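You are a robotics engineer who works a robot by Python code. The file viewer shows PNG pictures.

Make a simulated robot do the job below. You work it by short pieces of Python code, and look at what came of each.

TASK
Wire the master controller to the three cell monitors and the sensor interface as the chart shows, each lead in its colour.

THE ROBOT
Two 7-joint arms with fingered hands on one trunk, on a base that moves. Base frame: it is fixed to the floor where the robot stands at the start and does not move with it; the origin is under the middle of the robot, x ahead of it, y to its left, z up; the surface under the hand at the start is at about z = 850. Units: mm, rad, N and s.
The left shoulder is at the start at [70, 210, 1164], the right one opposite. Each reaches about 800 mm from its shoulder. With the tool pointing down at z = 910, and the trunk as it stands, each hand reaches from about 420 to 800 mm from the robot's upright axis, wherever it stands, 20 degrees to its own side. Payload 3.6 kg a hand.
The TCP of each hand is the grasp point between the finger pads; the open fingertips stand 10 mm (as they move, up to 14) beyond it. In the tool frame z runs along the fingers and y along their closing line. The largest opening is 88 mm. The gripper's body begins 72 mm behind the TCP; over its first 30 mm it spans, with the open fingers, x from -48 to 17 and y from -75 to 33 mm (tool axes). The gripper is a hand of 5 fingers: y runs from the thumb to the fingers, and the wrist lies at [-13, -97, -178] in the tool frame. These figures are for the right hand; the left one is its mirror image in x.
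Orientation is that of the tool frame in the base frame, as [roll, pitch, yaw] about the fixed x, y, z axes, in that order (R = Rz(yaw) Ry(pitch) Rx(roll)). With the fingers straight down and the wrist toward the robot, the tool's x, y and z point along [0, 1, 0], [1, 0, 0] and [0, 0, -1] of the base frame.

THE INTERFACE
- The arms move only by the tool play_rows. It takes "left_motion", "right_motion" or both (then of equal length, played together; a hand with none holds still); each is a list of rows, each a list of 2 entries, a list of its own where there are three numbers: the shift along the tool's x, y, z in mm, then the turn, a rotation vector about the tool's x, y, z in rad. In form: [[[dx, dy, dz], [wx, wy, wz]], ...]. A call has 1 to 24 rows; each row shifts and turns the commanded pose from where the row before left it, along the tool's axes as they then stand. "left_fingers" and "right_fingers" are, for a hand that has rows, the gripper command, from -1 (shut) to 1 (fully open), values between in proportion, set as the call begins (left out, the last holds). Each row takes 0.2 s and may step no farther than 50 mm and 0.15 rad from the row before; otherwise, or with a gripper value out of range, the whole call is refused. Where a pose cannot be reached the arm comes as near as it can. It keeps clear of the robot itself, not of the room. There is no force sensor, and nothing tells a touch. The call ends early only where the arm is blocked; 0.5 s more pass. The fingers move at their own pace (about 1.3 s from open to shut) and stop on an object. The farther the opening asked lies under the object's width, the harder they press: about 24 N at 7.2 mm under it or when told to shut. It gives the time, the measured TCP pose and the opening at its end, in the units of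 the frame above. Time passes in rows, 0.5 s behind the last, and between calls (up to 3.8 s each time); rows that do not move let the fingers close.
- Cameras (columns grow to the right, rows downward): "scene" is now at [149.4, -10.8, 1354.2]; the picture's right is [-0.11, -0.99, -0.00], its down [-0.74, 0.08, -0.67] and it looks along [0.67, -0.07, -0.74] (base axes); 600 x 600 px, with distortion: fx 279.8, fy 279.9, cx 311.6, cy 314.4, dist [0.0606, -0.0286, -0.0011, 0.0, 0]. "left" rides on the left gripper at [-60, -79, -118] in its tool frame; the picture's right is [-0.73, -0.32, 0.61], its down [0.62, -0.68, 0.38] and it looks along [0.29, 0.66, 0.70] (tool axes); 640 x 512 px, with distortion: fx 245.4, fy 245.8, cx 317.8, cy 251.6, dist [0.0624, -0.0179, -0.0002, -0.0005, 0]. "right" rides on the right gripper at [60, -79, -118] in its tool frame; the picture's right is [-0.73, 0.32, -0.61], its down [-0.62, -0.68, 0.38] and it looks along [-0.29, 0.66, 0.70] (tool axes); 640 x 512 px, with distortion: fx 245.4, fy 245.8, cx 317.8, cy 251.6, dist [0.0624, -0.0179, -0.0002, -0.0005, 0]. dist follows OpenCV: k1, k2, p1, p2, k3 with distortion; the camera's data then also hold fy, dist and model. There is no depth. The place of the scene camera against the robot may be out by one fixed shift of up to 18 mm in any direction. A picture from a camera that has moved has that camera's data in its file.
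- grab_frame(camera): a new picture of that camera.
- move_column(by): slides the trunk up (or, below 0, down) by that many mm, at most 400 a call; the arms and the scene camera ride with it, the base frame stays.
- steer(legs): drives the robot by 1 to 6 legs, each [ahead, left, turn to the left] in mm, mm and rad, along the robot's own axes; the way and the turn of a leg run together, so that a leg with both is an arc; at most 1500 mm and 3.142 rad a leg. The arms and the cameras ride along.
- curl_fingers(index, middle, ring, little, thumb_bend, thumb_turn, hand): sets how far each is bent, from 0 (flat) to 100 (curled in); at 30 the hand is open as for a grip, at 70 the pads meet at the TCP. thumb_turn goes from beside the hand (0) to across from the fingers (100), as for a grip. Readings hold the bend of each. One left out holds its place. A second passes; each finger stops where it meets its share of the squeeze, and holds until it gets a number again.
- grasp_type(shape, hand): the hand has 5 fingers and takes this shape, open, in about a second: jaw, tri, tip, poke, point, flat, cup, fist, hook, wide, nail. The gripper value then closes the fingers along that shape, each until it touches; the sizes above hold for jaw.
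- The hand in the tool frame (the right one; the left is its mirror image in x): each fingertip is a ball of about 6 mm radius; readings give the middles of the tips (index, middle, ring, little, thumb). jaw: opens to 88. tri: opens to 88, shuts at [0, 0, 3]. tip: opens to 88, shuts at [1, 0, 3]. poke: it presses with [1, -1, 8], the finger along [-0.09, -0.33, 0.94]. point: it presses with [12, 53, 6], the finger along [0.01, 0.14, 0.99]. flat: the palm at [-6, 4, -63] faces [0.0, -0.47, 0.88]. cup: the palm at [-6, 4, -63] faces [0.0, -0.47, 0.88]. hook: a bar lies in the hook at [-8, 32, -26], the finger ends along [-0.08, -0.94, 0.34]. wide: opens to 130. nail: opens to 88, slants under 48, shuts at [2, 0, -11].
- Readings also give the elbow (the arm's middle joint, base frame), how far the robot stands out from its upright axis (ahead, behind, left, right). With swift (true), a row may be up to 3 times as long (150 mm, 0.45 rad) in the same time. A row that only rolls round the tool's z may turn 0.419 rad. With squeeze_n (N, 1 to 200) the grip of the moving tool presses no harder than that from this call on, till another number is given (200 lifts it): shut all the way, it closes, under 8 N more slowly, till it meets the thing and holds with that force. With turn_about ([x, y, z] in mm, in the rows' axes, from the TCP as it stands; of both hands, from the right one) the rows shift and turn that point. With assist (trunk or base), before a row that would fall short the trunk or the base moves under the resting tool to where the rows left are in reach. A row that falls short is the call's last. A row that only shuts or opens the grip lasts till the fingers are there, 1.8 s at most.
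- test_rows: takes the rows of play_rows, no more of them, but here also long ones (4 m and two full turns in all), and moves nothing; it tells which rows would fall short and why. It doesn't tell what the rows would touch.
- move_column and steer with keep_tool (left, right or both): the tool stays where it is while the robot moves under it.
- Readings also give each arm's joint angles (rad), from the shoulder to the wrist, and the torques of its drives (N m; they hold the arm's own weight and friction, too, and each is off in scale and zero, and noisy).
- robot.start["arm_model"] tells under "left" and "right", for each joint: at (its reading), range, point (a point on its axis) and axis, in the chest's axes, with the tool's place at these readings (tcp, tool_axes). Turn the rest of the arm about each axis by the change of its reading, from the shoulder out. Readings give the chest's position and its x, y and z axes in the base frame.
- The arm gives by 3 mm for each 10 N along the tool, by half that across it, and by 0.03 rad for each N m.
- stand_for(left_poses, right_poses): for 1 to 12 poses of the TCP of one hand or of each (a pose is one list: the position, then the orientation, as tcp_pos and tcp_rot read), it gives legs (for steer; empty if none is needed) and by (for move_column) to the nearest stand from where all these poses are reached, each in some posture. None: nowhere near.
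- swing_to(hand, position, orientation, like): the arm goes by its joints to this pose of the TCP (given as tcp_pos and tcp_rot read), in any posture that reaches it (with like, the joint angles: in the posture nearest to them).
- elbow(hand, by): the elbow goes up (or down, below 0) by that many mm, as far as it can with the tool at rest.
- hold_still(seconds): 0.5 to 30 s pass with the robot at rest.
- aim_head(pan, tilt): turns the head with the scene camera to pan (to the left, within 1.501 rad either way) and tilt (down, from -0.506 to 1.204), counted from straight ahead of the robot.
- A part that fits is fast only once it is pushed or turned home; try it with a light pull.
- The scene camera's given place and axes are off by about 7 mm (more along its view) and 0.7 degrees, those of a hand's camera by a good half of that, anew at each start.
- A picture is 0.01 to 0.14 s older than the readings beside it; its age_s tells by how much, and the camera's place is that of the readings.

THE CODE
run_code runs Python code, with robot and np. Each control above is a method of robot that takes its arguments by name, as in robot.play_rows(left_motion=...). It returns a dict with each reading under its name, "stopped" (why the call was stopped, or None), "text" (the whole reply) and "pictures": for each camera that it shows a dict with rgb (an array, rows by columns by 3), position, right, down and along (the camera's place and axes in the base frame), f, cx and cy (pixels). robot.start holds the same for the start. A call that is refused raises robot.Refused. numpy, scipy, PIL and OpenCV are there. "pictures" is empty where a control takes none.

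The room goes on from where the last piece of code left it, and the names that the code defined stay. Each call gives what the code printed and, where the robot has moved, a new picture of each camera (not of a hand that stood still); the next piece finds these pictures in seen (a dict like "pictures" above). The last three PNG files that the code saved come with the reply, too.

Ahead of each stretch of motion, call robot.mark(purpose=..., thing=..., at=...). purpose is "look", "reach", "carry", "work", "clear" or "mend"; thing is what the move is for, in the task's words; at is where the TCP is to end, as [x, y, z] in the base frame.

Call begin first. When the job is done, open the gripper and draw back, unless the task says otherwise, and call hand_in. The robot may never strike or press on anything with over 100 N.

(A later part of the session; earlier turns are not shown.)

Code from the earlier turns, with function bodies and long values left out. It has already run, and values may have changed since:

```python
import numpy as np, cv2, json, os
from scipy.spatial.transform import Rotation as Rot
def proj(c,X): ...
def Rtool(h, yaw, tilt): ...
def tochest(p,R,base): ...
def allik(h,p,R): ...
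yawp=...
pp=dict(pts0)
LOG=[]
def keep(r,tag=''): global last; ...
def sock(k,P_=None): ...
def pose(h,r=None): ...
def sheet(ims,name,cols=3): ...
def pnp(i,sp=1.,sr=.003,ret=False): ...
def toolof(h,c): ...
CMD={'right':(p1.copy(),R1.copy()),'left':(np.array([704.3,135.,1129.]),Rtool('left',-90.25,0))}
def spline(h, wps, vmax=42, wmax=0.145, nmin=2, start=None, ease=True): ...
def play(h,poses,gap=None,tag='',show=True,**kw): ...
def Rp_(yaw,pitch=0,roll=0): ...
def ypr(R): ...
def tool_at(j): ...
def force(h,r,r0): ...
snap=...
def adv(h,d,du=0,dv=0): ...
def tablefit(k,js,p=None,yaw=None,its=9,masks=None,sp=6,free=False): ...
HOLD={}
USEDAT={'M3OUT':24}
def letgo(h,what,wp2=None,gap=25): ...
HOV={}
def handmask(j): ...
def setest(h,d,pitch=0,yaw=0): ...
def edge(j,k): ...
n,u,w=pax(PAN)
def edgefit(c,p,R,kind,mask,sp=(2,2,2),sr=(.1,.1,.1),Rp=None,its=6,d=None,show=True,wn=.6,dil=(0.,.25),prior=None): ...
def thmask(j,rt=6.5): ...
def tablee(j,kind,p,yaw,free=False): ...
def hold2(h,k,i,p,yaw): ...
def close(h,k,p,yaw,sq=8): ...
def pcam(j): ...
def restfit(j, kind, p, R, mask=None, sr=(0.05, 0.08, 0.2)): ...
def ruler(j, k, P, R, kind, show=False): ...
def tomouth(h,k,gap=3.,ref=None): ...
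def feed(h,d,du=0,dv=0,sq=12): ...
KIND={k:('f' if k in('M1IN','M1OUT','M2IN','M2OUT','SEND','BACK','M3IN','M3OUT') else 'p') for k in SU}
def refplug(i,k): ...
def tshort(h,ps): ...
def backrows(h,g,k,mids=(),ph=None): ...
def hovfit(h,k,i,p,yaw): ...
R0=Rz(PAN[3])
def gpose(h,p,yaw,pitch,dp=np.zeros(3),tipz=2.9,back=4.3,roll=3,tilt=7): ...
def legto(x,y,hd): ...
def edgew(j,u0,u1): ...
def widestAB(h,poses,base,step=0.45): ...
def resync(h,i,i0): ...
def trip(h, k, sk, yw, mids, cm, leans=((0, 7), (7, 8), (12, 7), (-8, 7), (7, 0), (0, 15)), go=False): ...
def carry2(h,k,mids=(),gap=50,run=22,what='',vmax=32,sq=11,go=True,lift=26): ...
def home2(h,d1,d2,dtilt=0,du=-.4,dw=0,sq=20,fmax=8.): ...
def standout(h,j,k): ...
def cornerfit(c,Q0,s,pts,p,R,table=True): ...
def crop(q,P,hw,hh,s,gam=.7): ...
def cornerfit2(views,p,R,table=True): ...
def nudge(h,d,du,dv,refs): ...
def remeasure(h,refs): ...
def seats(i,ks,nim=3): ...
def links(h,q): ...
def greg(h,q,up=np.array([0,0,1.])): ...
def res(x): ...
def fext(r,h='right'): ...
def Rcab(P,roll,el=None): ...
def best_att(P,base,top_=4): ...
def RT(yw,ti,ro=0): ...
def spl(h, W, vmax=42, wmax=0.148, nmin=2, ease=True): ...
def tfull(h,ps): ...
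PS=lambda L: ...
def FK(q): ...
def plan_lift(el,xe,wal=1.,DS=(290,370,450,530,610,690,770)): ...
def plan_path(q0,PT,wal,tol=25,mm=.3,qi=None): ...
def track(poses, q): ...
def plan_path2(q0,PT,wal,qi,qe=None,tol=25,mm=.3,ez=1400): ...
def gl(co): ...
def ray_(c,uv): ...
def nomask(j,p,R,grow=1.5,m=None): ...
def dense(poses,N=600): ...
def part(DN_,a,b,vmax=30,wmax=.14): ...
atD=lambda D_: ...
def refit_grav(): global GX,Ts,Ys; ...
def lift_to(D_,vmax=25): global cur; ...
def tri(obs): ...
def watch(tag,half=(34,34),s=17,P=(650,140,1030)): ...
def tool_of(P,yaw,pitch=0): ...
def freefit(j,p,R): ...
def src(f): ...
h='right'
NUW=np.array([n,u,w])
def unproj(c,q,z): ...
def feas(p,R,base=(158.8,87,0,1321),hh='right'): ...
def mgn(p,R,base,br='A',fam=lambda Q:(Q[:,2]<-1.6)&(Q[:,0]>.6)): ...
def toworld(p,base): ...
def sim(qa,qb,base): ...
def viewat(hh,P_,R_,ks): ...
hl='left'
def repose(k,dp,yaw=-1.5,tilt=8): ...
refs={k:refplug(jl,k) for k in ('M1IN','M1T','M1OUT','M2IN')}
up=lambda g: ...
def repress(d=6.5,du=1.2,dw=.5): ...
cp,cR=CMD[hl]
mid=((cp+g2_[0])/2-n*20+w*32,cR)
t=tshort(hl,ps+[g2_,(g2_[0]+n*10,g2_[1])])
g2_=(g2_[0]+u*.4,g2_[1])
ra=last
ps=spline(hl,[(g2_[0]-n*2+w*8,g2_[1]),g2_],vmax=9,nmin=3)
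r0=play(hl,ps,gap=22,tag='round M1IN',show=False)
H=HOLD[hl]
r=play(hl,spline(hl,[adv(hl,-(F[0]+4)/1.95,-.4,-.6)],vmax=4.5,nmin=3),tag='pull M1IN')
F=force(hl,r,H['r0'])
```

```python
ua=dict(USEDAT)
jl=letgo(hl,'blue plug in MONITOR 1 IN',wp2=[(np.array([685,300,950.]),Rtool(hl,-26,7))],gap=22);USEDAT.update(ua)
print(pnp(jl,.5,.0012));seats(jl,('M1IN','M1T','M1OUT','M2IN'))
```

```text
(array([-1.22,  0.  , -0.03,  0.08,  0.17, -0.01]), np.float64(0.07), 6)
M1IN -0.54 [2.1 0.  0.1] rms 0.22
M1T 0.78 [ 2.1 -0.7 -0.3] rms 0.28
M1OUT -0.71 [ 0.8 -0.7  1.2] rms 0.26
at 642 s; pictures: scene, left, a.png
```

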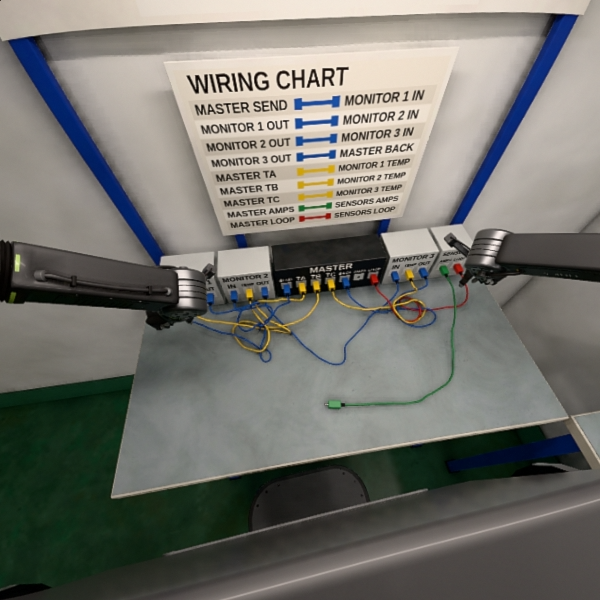

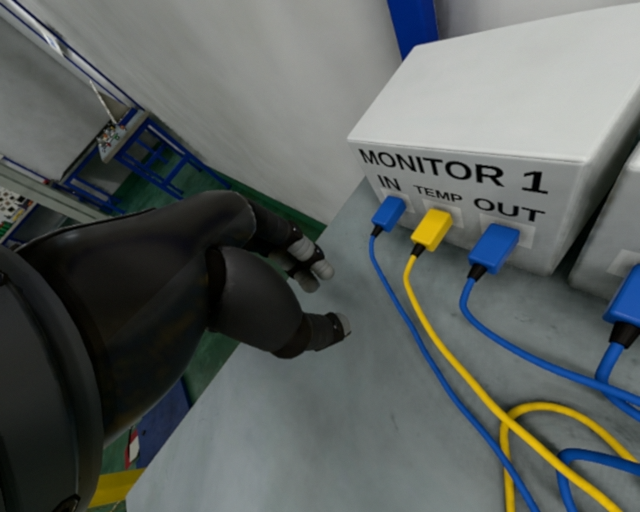

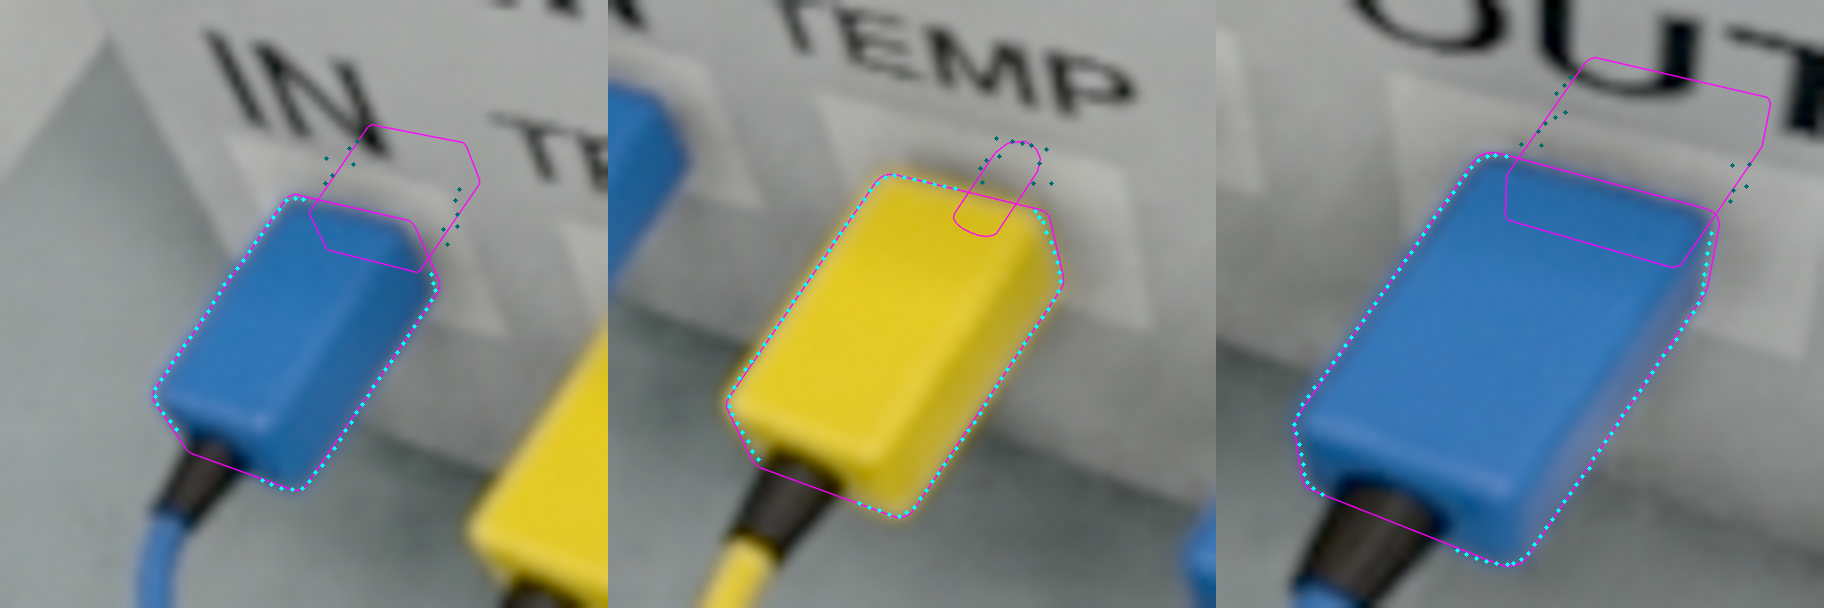

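```python
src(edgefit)
jb=[a for a in range(len(LOG)) if LOG[a]['tag']=='look left'][-1];print(jb,jl)
def seat2(j,k,sp=(3,.7,.3),dil=(.3,.15),part=None):
    c=pcam(j);m=(thmask(j,9)*(handmask(j)>0)).astype(np.uint8)
    if part is not None:
        a,b=part;B=np.array([sock(k)-n*x+u*y+w*z for x in (a,b) for y in (-9,9) for z in (-7,7)]);q=proj(c,B);mm=np.zeros_like(m);cv2.fillConvexPoly(mm,cv2.convexHull(np.round(q).astype(np.int32)),1);m=m*(1-mm)
    p,R,I=edgefit(c,sock(k)-n*14.3,R0,KIND[k],m,sp=sp,sr=(.07 if KIND[k]=='p' else .03,.025,.04),Rp=R0,wn=0,dil=dil,its=8,show=False)
    x=p+R[:,0]*14-sock(k);return '%.2f (u%.1f w%.1f y%.1f d%.2f n%d)'%(-x@n,x@u,x@w,ypr(R0.T@R)[0],I['dil'],I['n'])
for j,ks in ((177,('M1T','M1IN')),(jb,('M1T','M2T','M2IN')),(jl,('M1T','M1IN','M1OUT')),(97,('M2T','M2OUT')),(107,('M2T','M2IN')),(85,('TB',)),(231,('TC','TB','TA'))):
    for k in ks:
        o=[]
        for kw in (dict(),dict(sp=(3,.15,.1)),dict(sp=(3,.3,.1),part=(-3,4)),dict(sp=(3,.3,.1),part=(24,32))):
            try: o.append(seat2(j,k,**kw))
            except Exception as ex: o.append('x')
        print(j,k,' | '.join(o))
```

```text
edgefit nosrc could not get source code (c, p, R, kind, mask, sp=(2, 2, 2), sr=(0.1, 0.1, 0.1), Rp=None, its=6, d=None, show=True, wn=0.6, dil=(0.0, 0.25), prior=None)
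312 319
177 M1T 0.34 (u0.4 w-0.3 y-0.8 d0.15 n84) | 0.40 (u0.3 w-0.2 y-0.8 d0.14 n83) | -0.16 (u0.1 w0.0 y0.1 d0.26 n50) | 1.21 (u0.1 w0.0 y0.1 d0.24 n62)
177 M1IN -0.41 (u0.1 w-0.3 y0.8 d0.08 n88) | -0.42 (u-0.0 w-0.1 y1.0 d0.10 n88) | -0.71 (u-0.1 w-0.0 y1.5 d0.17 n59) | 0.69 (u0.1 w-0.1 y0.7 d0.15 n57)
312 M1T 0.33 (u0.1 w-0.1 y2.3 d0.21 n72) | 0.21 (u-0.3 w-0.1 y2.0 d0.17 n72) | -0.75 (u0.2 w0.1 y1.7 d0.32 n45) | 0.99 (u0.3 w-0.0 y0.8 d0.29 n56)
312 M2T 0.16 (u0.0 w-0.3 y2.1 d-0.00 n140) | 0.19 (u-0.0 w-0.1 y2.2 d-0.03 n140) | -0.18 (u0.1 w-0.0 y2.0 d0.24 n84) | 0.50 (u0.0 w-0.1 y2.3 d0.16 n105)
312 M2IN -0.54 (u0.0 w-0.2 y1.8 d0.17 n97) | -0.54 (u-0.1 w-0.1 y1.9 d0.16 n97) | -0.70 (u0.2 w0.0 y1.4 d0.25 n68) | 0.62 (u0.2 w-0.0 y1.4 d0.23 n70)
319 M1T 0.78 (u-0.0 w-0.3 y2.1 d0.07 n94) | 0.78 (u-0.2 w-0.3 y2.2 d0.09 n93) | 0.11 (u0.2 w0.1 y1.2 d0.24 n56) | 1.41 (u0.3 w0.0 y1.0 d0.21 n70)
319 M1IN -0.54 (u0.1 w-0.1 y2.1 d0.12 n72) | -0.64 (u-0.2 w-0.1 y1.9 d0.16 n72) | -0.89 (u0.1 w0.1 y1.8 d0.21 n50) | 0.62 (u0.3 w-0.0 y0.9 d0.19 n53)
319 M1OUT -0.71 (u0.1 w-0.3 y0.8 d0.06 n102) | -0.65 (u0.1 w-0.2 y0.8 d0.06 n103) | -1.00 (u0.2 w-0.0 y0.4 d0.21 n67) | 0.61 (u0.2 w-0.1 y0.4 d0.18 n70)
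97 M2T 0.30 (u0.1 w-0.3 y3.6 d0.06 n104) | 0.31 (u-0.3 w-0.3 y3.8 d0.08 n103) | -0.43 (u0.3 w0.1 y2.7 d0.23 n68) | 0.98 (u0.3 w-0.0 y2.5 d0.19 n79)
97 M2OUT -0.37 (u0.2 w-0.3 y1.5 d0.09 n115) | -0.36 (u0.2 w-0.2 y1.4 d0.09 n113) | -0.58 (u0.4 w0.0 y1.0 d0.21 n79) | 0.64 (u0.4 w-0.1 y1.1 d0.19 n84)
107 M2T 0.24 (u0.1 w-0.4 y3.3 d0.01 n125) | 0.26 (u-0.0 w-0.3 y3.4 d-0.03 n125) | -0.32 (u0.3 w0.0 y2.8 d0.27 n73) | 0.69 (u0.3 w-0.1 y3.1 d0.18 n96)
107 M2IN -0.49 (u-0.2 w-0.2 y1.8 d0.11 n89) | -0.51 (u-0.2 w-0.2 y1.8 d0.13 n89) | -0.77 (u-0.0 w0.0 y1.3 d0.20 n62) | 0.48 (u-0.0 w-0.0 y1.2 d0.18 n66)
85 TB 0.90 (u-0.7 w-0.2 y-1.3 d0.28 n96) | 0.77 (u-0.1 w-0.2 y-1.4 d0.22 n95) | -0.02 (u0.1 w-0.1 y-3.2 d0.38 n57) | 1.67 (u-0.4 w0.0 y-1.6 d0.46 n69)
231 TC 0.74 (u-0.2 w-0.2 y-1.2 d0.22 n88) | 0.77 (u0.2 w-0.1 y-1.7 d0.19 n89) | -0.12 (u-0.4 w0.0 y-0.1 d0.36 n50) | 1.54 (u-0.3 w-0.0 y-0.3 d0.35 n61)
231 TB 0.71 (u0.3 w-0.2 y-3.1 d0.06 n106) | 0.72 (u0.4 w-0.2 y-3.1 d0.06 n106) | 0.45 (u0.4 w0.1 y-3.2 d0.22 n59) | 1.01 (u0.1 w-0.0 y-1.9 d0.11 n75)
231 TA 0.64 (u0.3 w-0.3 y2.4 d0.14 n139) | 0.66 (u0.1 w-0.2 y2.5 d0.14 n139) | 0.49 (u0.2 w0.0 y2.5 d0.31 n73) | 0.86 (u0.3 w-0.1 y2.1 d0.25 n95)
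at 642 s; pictures: none, as the robot has not moved
```

```python
ps=spline(hl,[(np.array([590,345,1003.]),Rtool(hl,-35,7))],vmax=40);t=tshort(hl,ps);print(t)
if t=='OK':
    robot.mark(purpose='clear',thing='left hand away from the plugs',at=[590,345,1003]);play(hl,ps,tag='park left',show=False)
base=(158,240,0,1322);q0=np.array(last['right_joint angles'])
g=gpose(h,pp['g2'],80,0);P_=g[0]+[0,0,36]
o=allik('right',*tochest(P_,Rtool(h,80,7),base));Q,Es,mg,_=o;m=mg.min(1);s_=(Q[:,5]<0)&(m>.08)&(Q[:,2]<-1)
for k in np.where(s_)[0][::3]: print(np.round(Q[k],2),'%.2f'%m[k],np.round(Es[k]))
m_,qb=mgn(P_,Rtool(h,80,7),base);print(m_,qb);sim(q0,qb,base)
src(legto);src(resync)
```

```text
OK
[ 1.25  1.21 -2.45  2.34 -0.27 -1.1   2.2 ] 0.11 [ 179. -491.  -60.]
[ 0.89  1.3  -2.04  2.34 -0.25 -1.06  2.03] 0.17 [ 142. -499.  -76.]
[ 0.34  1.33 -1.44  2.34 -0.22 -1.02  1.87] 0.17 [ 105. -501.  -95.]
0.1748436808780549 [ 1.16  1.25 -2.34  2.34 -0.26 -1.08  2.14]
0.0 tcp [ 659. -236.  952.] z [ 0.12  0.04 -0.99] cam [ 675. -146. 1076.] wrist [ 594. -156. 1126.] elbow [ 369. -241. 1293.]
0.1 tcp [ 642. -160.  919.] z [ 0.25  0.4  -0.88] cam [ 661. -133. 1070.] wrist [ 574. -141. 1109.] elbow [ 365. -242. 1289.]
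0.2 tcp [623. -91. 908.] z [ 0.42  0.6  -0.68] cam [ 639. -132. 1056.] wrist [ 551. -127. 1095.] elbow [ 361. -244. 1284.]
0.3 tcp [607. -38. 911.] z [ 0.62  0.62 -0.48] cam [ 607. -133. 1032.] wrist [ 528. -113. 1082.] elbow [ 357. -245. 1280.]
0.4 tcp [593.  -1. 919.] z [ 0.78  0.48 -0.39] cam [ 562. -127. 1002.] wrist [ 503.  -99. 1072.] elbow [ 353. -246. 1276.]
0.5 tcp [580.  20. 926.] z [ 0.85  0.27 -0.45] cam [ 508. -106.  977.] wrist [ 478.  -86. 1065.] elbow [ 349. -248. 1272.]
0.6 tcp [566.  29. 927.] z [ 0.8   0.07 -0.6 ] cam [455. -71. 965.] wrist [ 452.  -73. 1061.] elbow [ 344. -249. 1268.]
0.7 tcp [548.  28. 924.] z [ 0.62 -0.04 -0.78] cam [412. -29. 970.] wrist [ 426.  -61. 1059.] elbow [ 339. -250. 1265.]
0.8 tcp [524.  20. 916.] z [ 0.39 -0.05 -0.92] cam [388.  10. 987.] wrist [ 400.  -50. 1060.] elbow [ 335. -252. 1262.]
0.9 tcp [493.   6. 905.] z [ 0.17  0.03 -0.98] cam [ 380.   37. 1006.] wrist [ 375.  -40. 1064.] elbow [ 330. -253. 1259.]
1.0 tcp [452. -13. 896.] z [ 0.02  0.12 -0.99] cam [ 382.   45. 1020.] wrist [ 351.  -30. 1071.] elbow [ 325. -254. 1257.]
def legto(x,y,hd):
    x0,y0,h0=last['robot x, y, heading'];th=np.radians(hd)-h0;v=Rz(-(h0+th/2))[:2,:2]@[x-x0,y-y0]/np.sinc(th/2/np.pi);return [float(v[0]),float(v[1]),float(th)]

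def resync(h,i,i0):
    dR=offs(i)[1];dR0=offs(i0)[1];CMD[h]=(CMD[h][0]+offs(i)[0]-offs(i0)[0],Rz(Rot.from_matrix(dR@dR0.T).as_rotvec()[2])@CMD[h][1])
at 643 s; pictures: scene, left
```

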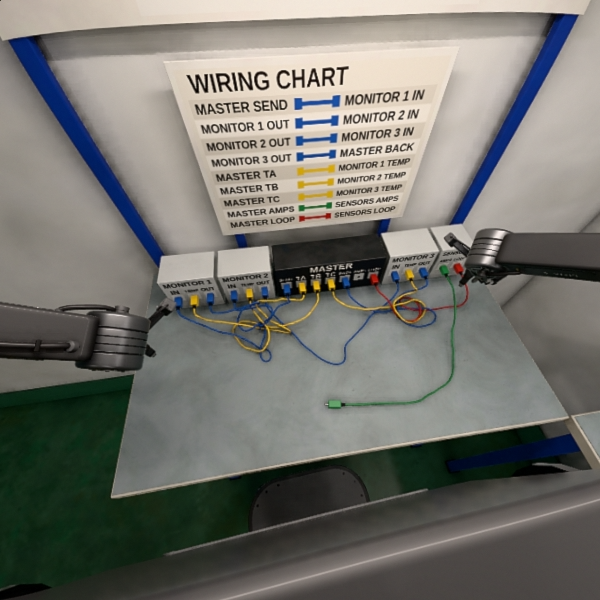

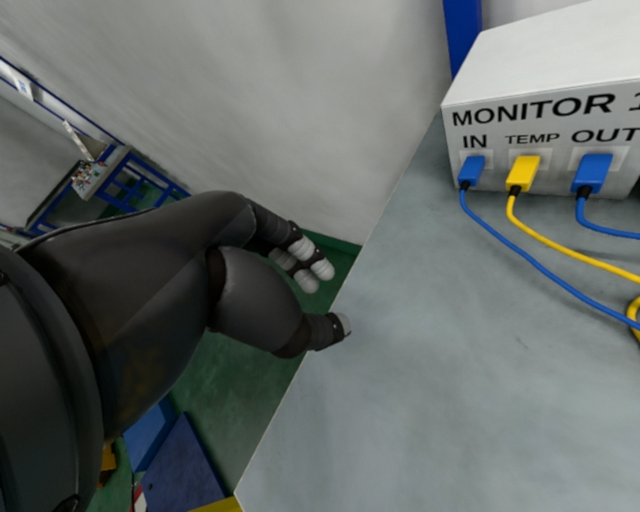

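```python
robot.mark(purpose='reach',thing='last green plug',at=[453,-12,860])
r=keep(robot.steer(legs=[legto(157,240,0)]));print(r['robot x, y, heading'],r['stopped'],r['chest position'],r['right_tcp_pos'],r['right_joint angles'])
CMD['left']=pose('left');CMD[h]=pose(h)
s=snap('scene','at 240');i=snap(h,'at 240')
p,R,V=tablefit('g2',(s,),p=pp['g2'],yaw=yawp['g2']);print(p,ypr(R));pp['g2']=p.copy();yawp['g2']=ypr(R)[0]
seats(i,('LOOP','M3IN','M3T','M3OUT'))
ch=r['chest position'];base=(ch[0],ch[1],r['robot x, y, heading'][2],ch[2]);q0=np.array(last['right_joint angles'])
g=gpose(h,pp['g2'],80,0);P_=g[0]+[2,0,62]
m_,qb=mgn(P_,Rtool(h,80,7),base);print(m_,qb);sim(q0,qb,base)
```

```text
[155.5, 238.6, 0.001] None [159.8, 239.3, 1324.3] [661.7, -237.9, 951.9] [1.464, 1.159, -2.08, 1.606, -2.407, 1.091, -0.988]
[452.91  -8.65 856.75] [77.13 -0.    0.  ]
LOOP 0.65 [-1.1 -0.9  0.4] rms 0.35
M3IN -0.30 [-2.2  0.  -0.4] rms 0.23
M3T 0.97 [-2.3 -0.1  1.4] rms 0.28
M3OUT -1.03 [-0.2 -0.1  0.4] rms 0.23
0.09737247467718779 [ 1.25  1.3  -2.39  2.42 -0.22 -1.09  2.09]
0.0 tcp [ 662. -236.  954.] z [ 0.12  0.04 -0.99] cam [ 677. -146. 1078.] wrist [ 596. -156. 1129.] elbow [ 371. -241. 1296.]
0.1 tcp [ 644. -159.  924.] z [ 0.25  0.4  -0.88] cam [ 662. -133. 1075.] wrist [ 575. -142. 1114.] elbow [ 366. -244. 1292.]
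0.2 tcp [625. -90. 916.] z [ 0.42  0.61 -0.67] cam [ 640. -132. 1064.] wrist [ 552. -127. 1102.] elbow [ 361. -246. 1289.]
0.3 tcp [609. -36. 922.] z [ 0.62  0.63 -0.47] cam [ 608. -133. 1042.] wrist [ 529. -113. 1092.] elbow [ 356. -248. 1286.]
0.4 tcp [595.   1. 934.] z [ 0.79  0.49 -0.37] cam [ 564. -127. 1014.] wrist [ 504. -100. 1084.] elbow [ 351. -250. 1284.]
0.5 tcp [584.  21. 944.] z [ 0.86  0.27 -0.42] cam [ 511. -106.  991.] wrist [ 478.  -87. 1079.] elbow [ 345. -252. 1282.]
0.6 tcp [570.  29. 949.] z [ 0.81  0.07 -0.58] cam [458. -71. 982.] wrist [ 452.  -74. 1077.] elbow [ 340. -254. 1279.]
0.7 tcp [553.  27. 947.] z [ 0.64 -0.04 -0.77] cam [416. -29. 989.] wrist [ 427.  -62. 1078.] elbow [ 334. -256. 1278.]
0.8 tcp [529.  19. 940.] z [ 0.41 -0.05 -0.91] cam [ 391.   10. 1008.] wrist [ 401.  -51. 1081.] elbow [ 329. -257. 1276.]
0.9 tcp [496.   5. 930.] z [ 0.18  0.02 -0.98] cam [ 383.   36. 1030.] wrist [ 376.  -40. 1088.] elbow [ 323. -259. 1274.]
1.0 tcp [454. -13. 922.] z [ 0.02  0.12 -0.99] cam [ 384.   45. 1046.] wrist [ 353.  -30. 1097.] elbow [ 317. -261. 1273.]
at 645 s; pictures: scene, right, left, a.png
```

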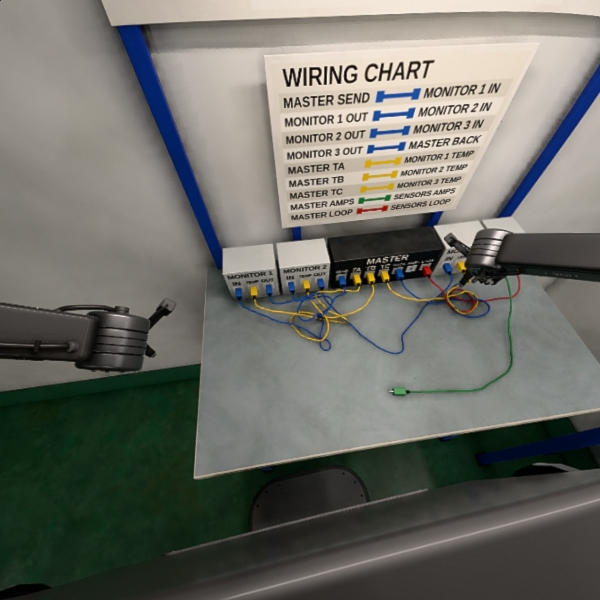

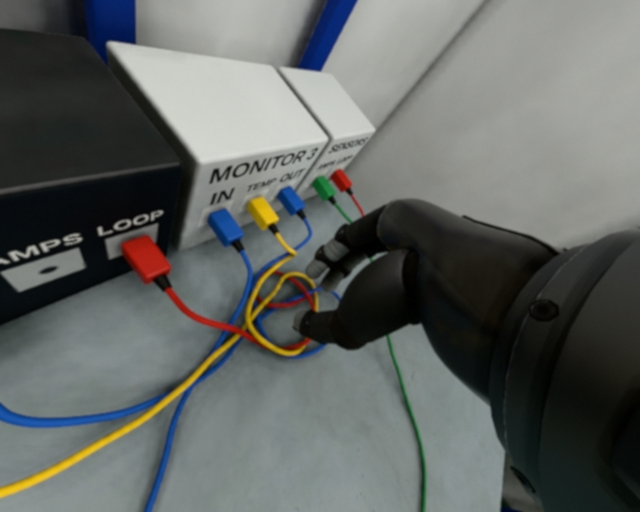

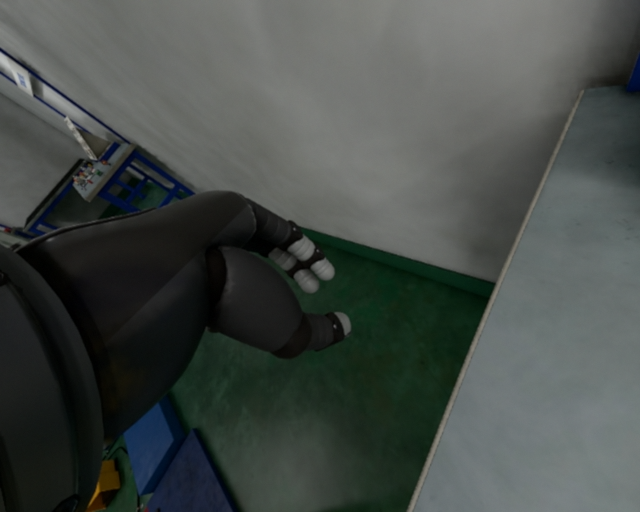

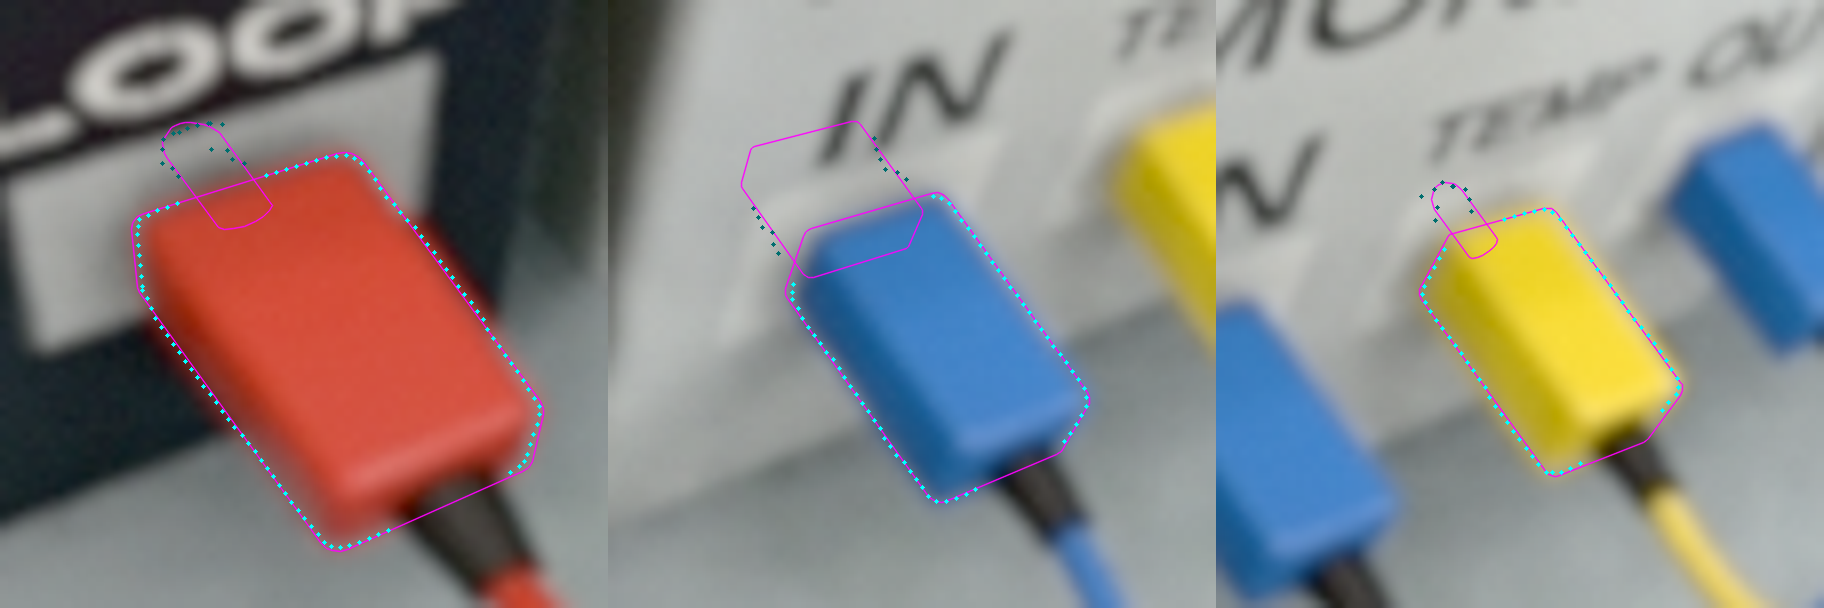

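```python
Rg=Rtool(h,80,7)
r=keep(robot.swing_to(hand='right',position=[float(v) for v in P_],orientation=[float(v) for v in Rot.from_matrix(Rg).as_euler('xyz')],like=[float(v) for v in qb]),'swing g2')
print(r['stopped'],r['right_tcp_pos'],r['right_joint angles'],r['chest position']);print(r['text'][:400])
CMD[h]=(np.array(P_,float),Rg)
i=snap(h,'hover g2');hovfit(h,'g2',i,pp['g2'],yawp['g2'])
restfit(i,'p',HOV[h]['p'],Rp_(HOV[h]['yaw'],0));print(ypr(Rg.T@pose(h)[1]))
```

```text
None [453.0, -13.3, 921.8] [1.152, 1.321, -2.271, 2.423, -0.211, -1.093, 2.044] [158.3, 235.6, 1323.8]
clock: 648.8
left_tcp_pos: [590.5, 495.9, 1003.0]
left_tcp_rot: [3.141, 0.125, 2.53]
left_finger_gap: 19.5
left_shape: tri
left_bend: [59.0, 60.0, 95.0, 96.0, 61.0, 100.0]
left_fingertips: [[-6.9, 17.3, 3.9], [6.8, 17.3, 4.5], [21.3, -5.9, -46.5], [29.9, -7.2, -52.1], [-1.2, -17.9, 2.8]]
left_joint angles: [1.906, 0.747, -2.548, 2.239, 0.773, -1.339, 2.726]
left_joint torques: [10.44, -0.67, 2.55,
first [453.05  -8.37 856.75] [77.73 -0.    0.  ]
plug [452.87  -8.78 856.75] [77.35 -0.   -0.  ] rms 0.27 dil 0.07 arm offset [-0.27 -0.49  0.35] 27
[452.51  -8.42 857.62] [74.39 -6.61 -1.42] rms 0.28 in hand [-2.84 -2.12 64.48] [ -5.78 -13.54  -2.07] tips [[-2.4, -20.1, 60.1], [-16.9, -20.3, 58.9], [-13.3, 12.7, 61.5]]
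[-0.04 -0.05 -0.03]
at 649 s; pictures: scene, right, a.png
```

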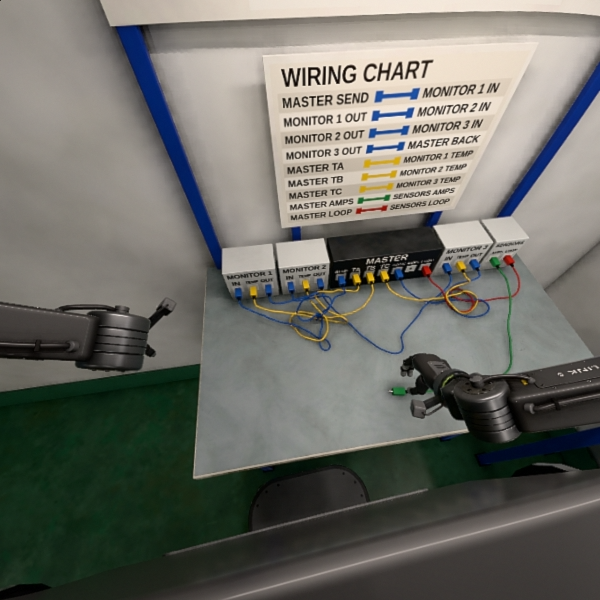

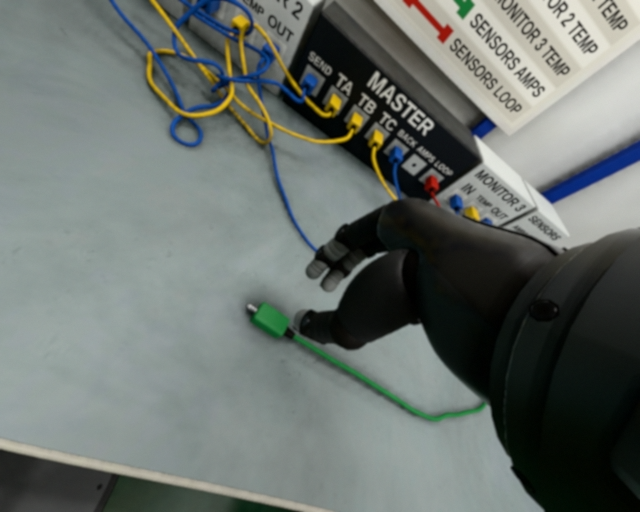

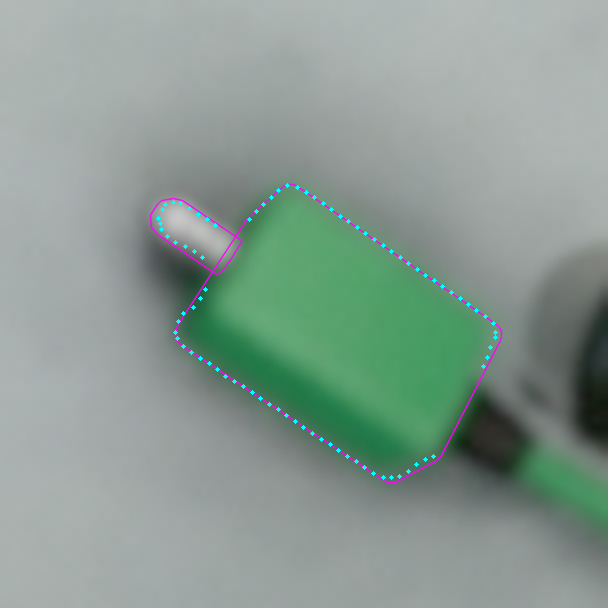

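```python
pg=HOV[h]['p'];yg=HOV[h]['yaw']+1.;dpg=HOV[h]['dp']
g=gpose(h,pg,yg,0,dpg,tipz=3.3,back=4.)
ps=spline(h,[(g[0]+[0,0,22],g[1]),g],vmax=22,nmin=4)
for mids in ([(540,-70,905,.35),(605,-125,912,.72)],):
    b,e2=backrows(h,g,'AMPS',mids);print(len(ps),len(b),tshort(h,ps+b+e2))
print(fext(last))
```

```text
4 12 OK
[ 0.21 -0.27 -0.19]
at 649 s; pictures: scene
```

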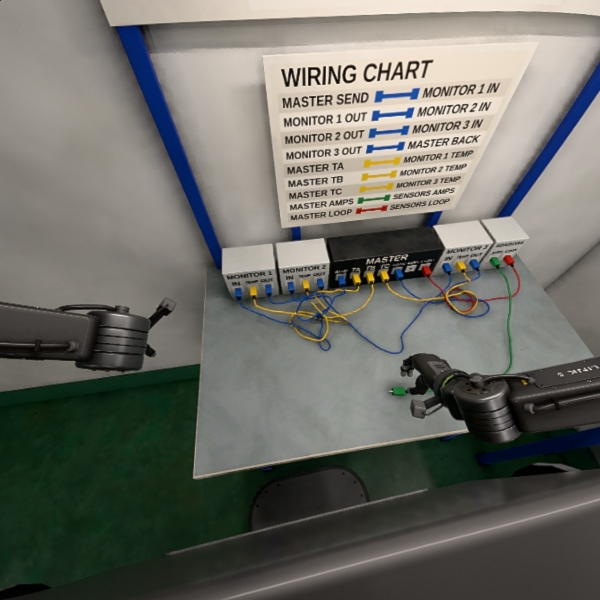

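```python
ps=spline(h,[(g[0]+[0,0,16],g[1])],vmax=24,nmin=2,ease=False);ps+=spline(h,[g],vmax=9,nmin=3,start=ps[-1])
r=play(h,ps,gap=25,tag='down g2');print(fext(r))
i=snap(h,'down g2',free=False);p,R,I=tablee(i,'p',pg,yg-1);pt,Rt=tool_at(i);T=np.array(r['right_fingertips'])[[0,1,4]]@Rt.T+pt;Tp=(T-p)@R
print(p,ypr(R),'in hand',Rt.T@(p-pt),np.round(Tp,1).tolist())
if np.abs(Tp[:,1]).min()>14.5 and -6.5<Tp[2,0]<-2 and Tp[:,2].max()<3:
    i=close(h,'g2',p,ypr(R)[0],8);print(fext(last))
else: sheet([I['im']],'a.png')
```

```text
t 650.1 stop None | read-cmd [-1.08  0.96  0.43] [0.09 0.2  0.17] gap 25.5 
  q [0.878, 1.173, -2.15, 2.218, -0.391, -1.138, 2.217] tau [3.77, 4.42, 2.32, 2.41, -0.14, -0.05, 0.07] 
  tips [[7.3, 17.8, 2.7], [-7.2, 17.8, 3.2], [0.1, -19.2, 2.3]] chest [158.2, 235.8, 1324.2]
[ 2.2   0.77 -6.34]
[453.06  -8.66 856.75] [77.35  0.    0.  ] in hand [3.49 0.84 4.46] [[3.8, -16.8, 3.0], [-10.5, -17.1, 0.8], [-3.9, 20.1, 0.7]]
at 650 s; pictures: scene, right, a.png
```

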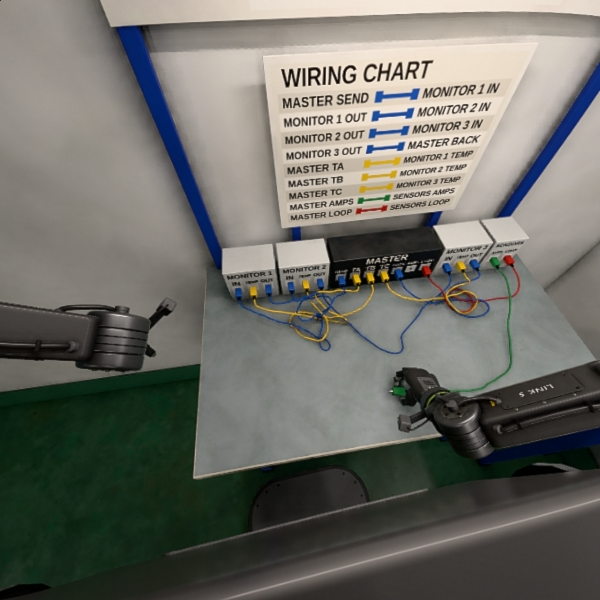

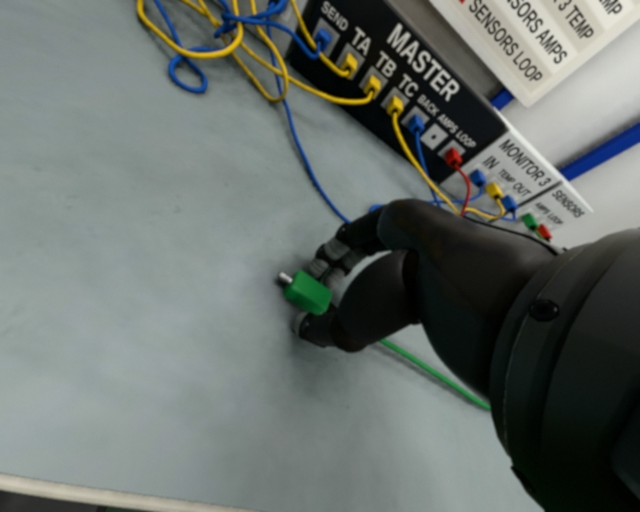

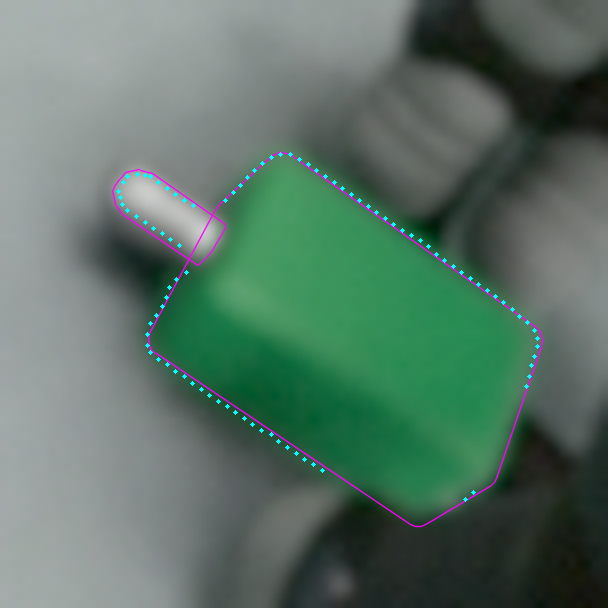

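```python
CMDn=(CMD[h][0]+[0,0,.6]+CMD[h][1][:,1]*.6,CMD[h][1])
r=play(h,[CMDn,CMDn],gap=0,squeeze_n=8,tag='close g2');print(fext(r))
i=snap(h,'closed g2',free=False);a=hold2(h,'g2',i,p,ypr(R)[0]);sheet([a],'a.png');restfit(i,'p',p,R)
```

```text
t 651.6 stop None | read-cmd [-1.27  1.39 -0.1 ] [-0.02  0.22  0.06] gap 9.6 
  q [0.88, 1.171, -2.15, 2.218, -0.387, -1.138, 2.215] tau [5.12, 5.72, 2.72, 2.89, -0.19, -0.23, 0.0] 
  tips [[7.6, 10.3, 3.8], [-7.6, 10.9, 3.4], [-0.2, -13.8, 3.0]] chest [158.0, 236.0, 1324.1]
[ 1.13 -0.48 -2.85]
closed: tool-cmd [-1.01  0.75  0.4 ] in hand [ 2.71 -1.9   4.22] [ 4.84 -6.64  3.39] rms 0.21 dil 0.23 tips in plug [[3.8, -12.5, 1.6], [-11.4, -11.9, 0.2], [-2.0, 12.1, 0.3]]
[449.93  -7.84 857.8 ] [86.65  5.75  0.19] rms 0.18 in hand [ 3.29 -2.67  3.19] [ 8.2  -0.67  3.98] tips [[2.4, -13.5, 0.4], [-12.7, -11.9, 0.5], [-1.9, 11.5, -0.6]]
at 652 s; pictures: scene, right, a.png
```

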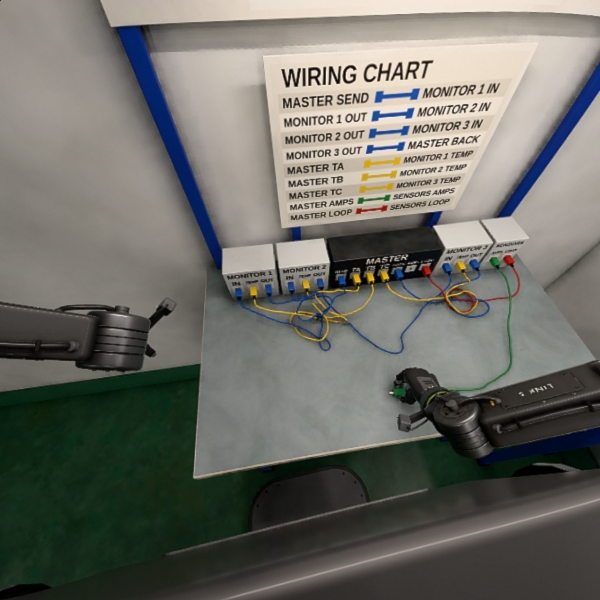

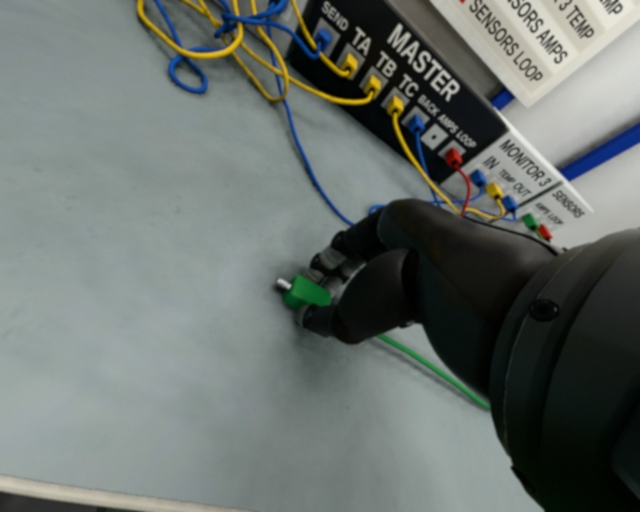

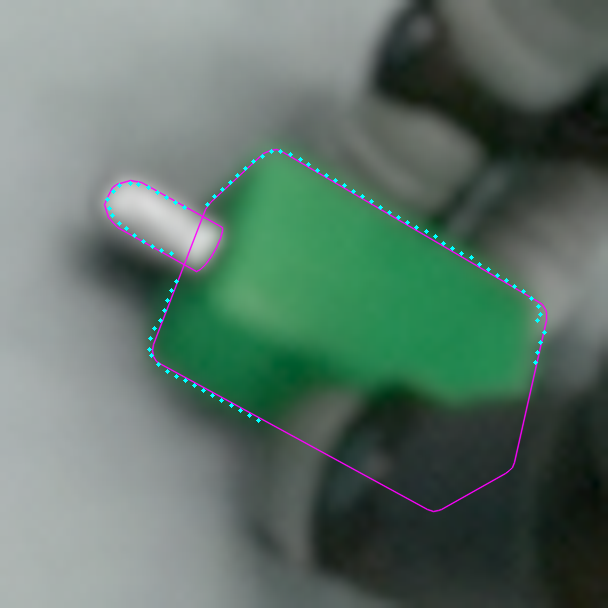

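```python
i=carry2(h,'AMPS',[(540,-70,908,.35),(605,-125,914,.72)],what='green plug to MASTER AMPS',sq=11)
print(fext(last))
```

```text
rows 15
t 655.1 stop None | read-cmd [ 0.71  0.4  -0.9 ] [0.12 0.06 0.16] gap 10.2 
  q [1.361, 0.709, -2.089, 1.309, 1.009, -1.386, 2.621] tau [13.02, 1.08, 4.76, -0.66, -0.38, -0.28, 0.02] 
  tips [[7.6, 9.1, 3.7], [-6.7, 10.8, 2.4], [0.0, -14.2, 1.8]] chest [159.3, 238.1, 1322.0]
in hand [ 2.57 -1.86  4.47] [ 4.84 -5.9   3.55] tip change [-0.11  0.04 -0.04] rms 0.34 dil 0.23 tips [[4.0, -11.3, 1.9], [-10.5, -11.8, 1.7], [-1.8, 12.6, 1.7]] 
 arm offset [ 0.33  0.32 -0.47] [0.09 0.09 0.15] (np.float64(0.1), 6)
[ 0.43  0.12 -0.41]
at 655 s; pictures: scene, right, a.png
```

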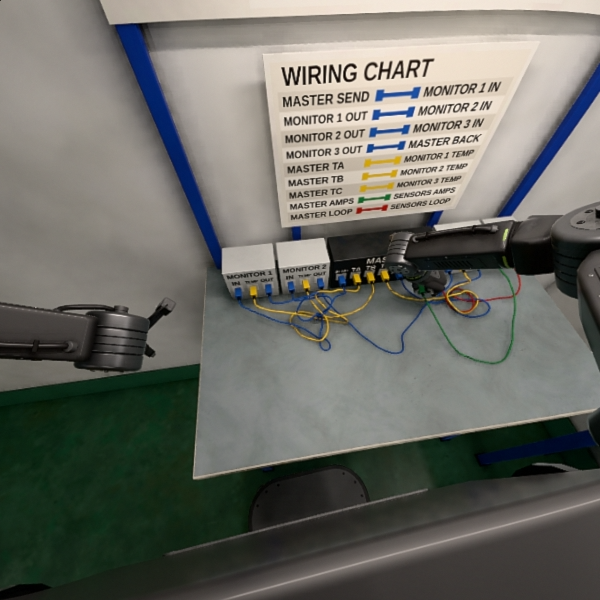

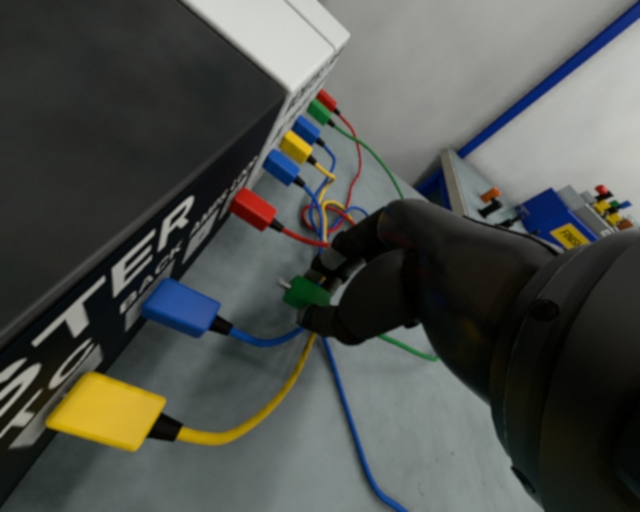

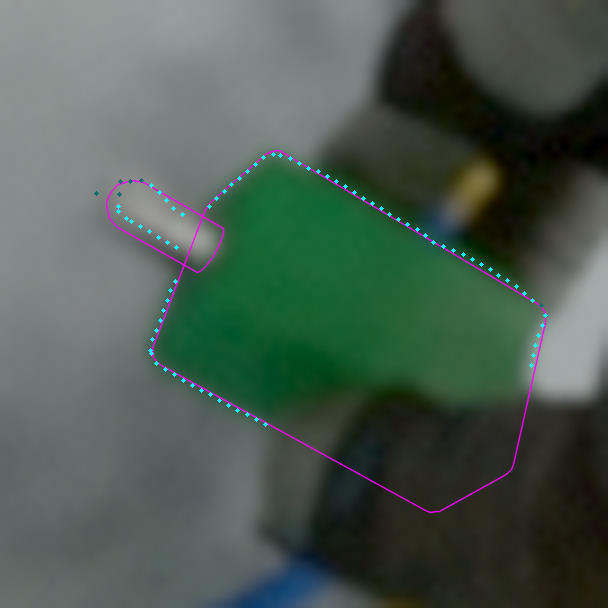

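```python
setest(h,(-.1,0,0),0,0)
refA=refplug(i,'TC');refB=refplug(i,'BACK');refC=refplug(i,'LOOP')
e=tomouth(h,'AMPS',3.,ref=refA)
j=len(LOG)-1;p,R=HOLD[h]['est']
for rf in (refB,refC):
    try:
        c3,a=ruler(j,*rf);pt,Rt=toolof(h,c3);print('  tip',(pt+Rt@(p+R[:,0]*23)-sock('AMPS'))@NUW.T)
    except Exception as ex: print(rf[0],'hidden')
c2,d=edge(j,'AMPS');pt,Rt=toolof(h,c2);print('  tip by edge',d,(pt+Rt@(p+R[:,0]*23)-sock('AMPS'))@NUW.T,fext(last))
```

```text
tip [25.37 -3.83  6.88] [ 4.84 -6.64  3.39]
ref TC [-14.72   0.17  -0.54] [-0.16  0.59 -5.47] rms 0.29 n 251
ref BACK [-13.82   0.44  -0.1 ] [ 0.54  0.24 -0.61] rms 0.26 n 156
ref LOOP [-14.57  -0.4   -0.29] [-1.81  0.53  1.56] rms 0.27 n 111
mouth AMPS TC seen off by [-0.64 -0.34 -0.  ] rms 0.63 n 34 tool-cmd [-0.21  0.25 -0.8 ]
offset cam [-0.84  0.61 -0.8 ] read [-0.32  0.18 -0.88] assumed [ 0.33  0.32 -0.47]
moved in pinch [ 0.68 -0.01  0.01] [0.23 0.01 0.04] 22
tip n,u,w [-3.52  0.25 -0.26] ypr [-0.35  0.15  0.08]
mouth AMPS BACK seen off by [-0.51 -0.89 -0.  ] rms 0.41 n 15 tool-cmd [-0.37 -0.3  -0.8 ]
  tip [-3.65  0.8  -0.26]
mouth AMPS LOOP seen off by [ 0.68 -1.56 -0.  ] rms 0.44 n 5 tool-cmd [-1.58 -0.93 -0.8 ]
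  tip [-4.84  1.48 -0.26]
  tip by edge 0.599999999999973 [-3.56 -0.09 -0.26] [0.46 0.3  0.39]
at 657 s; pictures: scene, right, a.png
```

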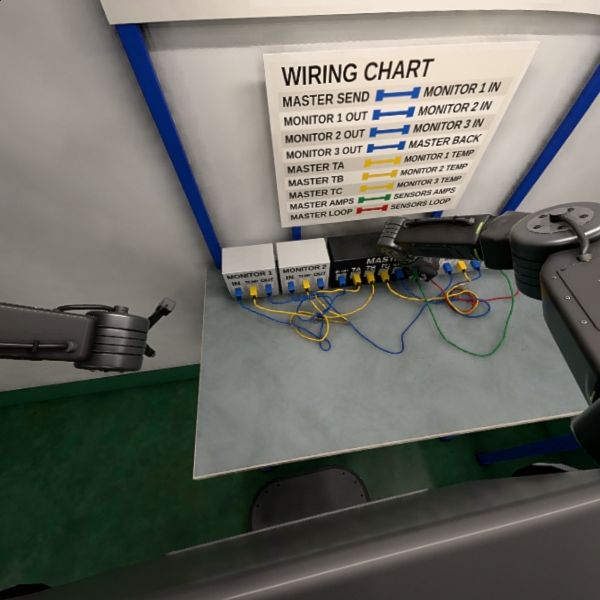

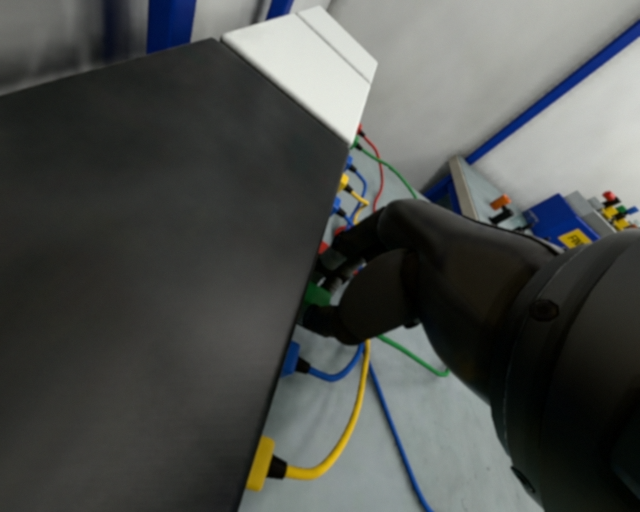

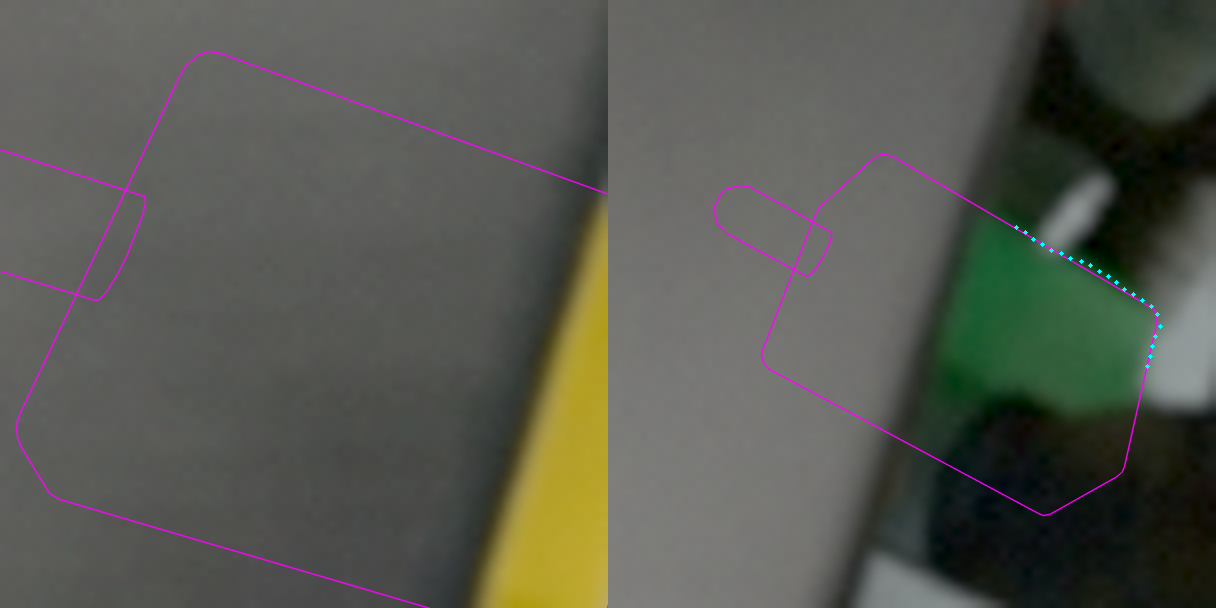

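```python
j=feed(h,6.3,-.35,.25);print(fext(last))
```

```text
t 657.9 stop None | read-cmd [-1.33 -0.21 -0.03] [ 0.18 -0.13 -0.2 ] gap 10.1 
  q [1.309, 0.559, -2.025, 0.969, 1.065, -1.332, 2.442] tau [15.79, 0.26, 4.89, -1.06, -0.59, 0.3, 0.1] 
  tips [[7.6, 9.1, 3.7], [-6.7, 10.8, 2.4], [-1.2, -13.8, 1.9]] chest [158.8, 239.3, 1321.1]
F [ 2.59  0.82 -0.51]
tcp-panel 24.2 edge 1.0 | stands out 6.4 (sd 0.5) moved in pinch [ 0.5 -0.1  0.1] turn [ 0.2 -0.1  0. ] | u,w 1.0 0.7 rms 0.06 n 11
[2.81 1.34 0.21]
at 658 s; pictures: scene, right, a.png
```

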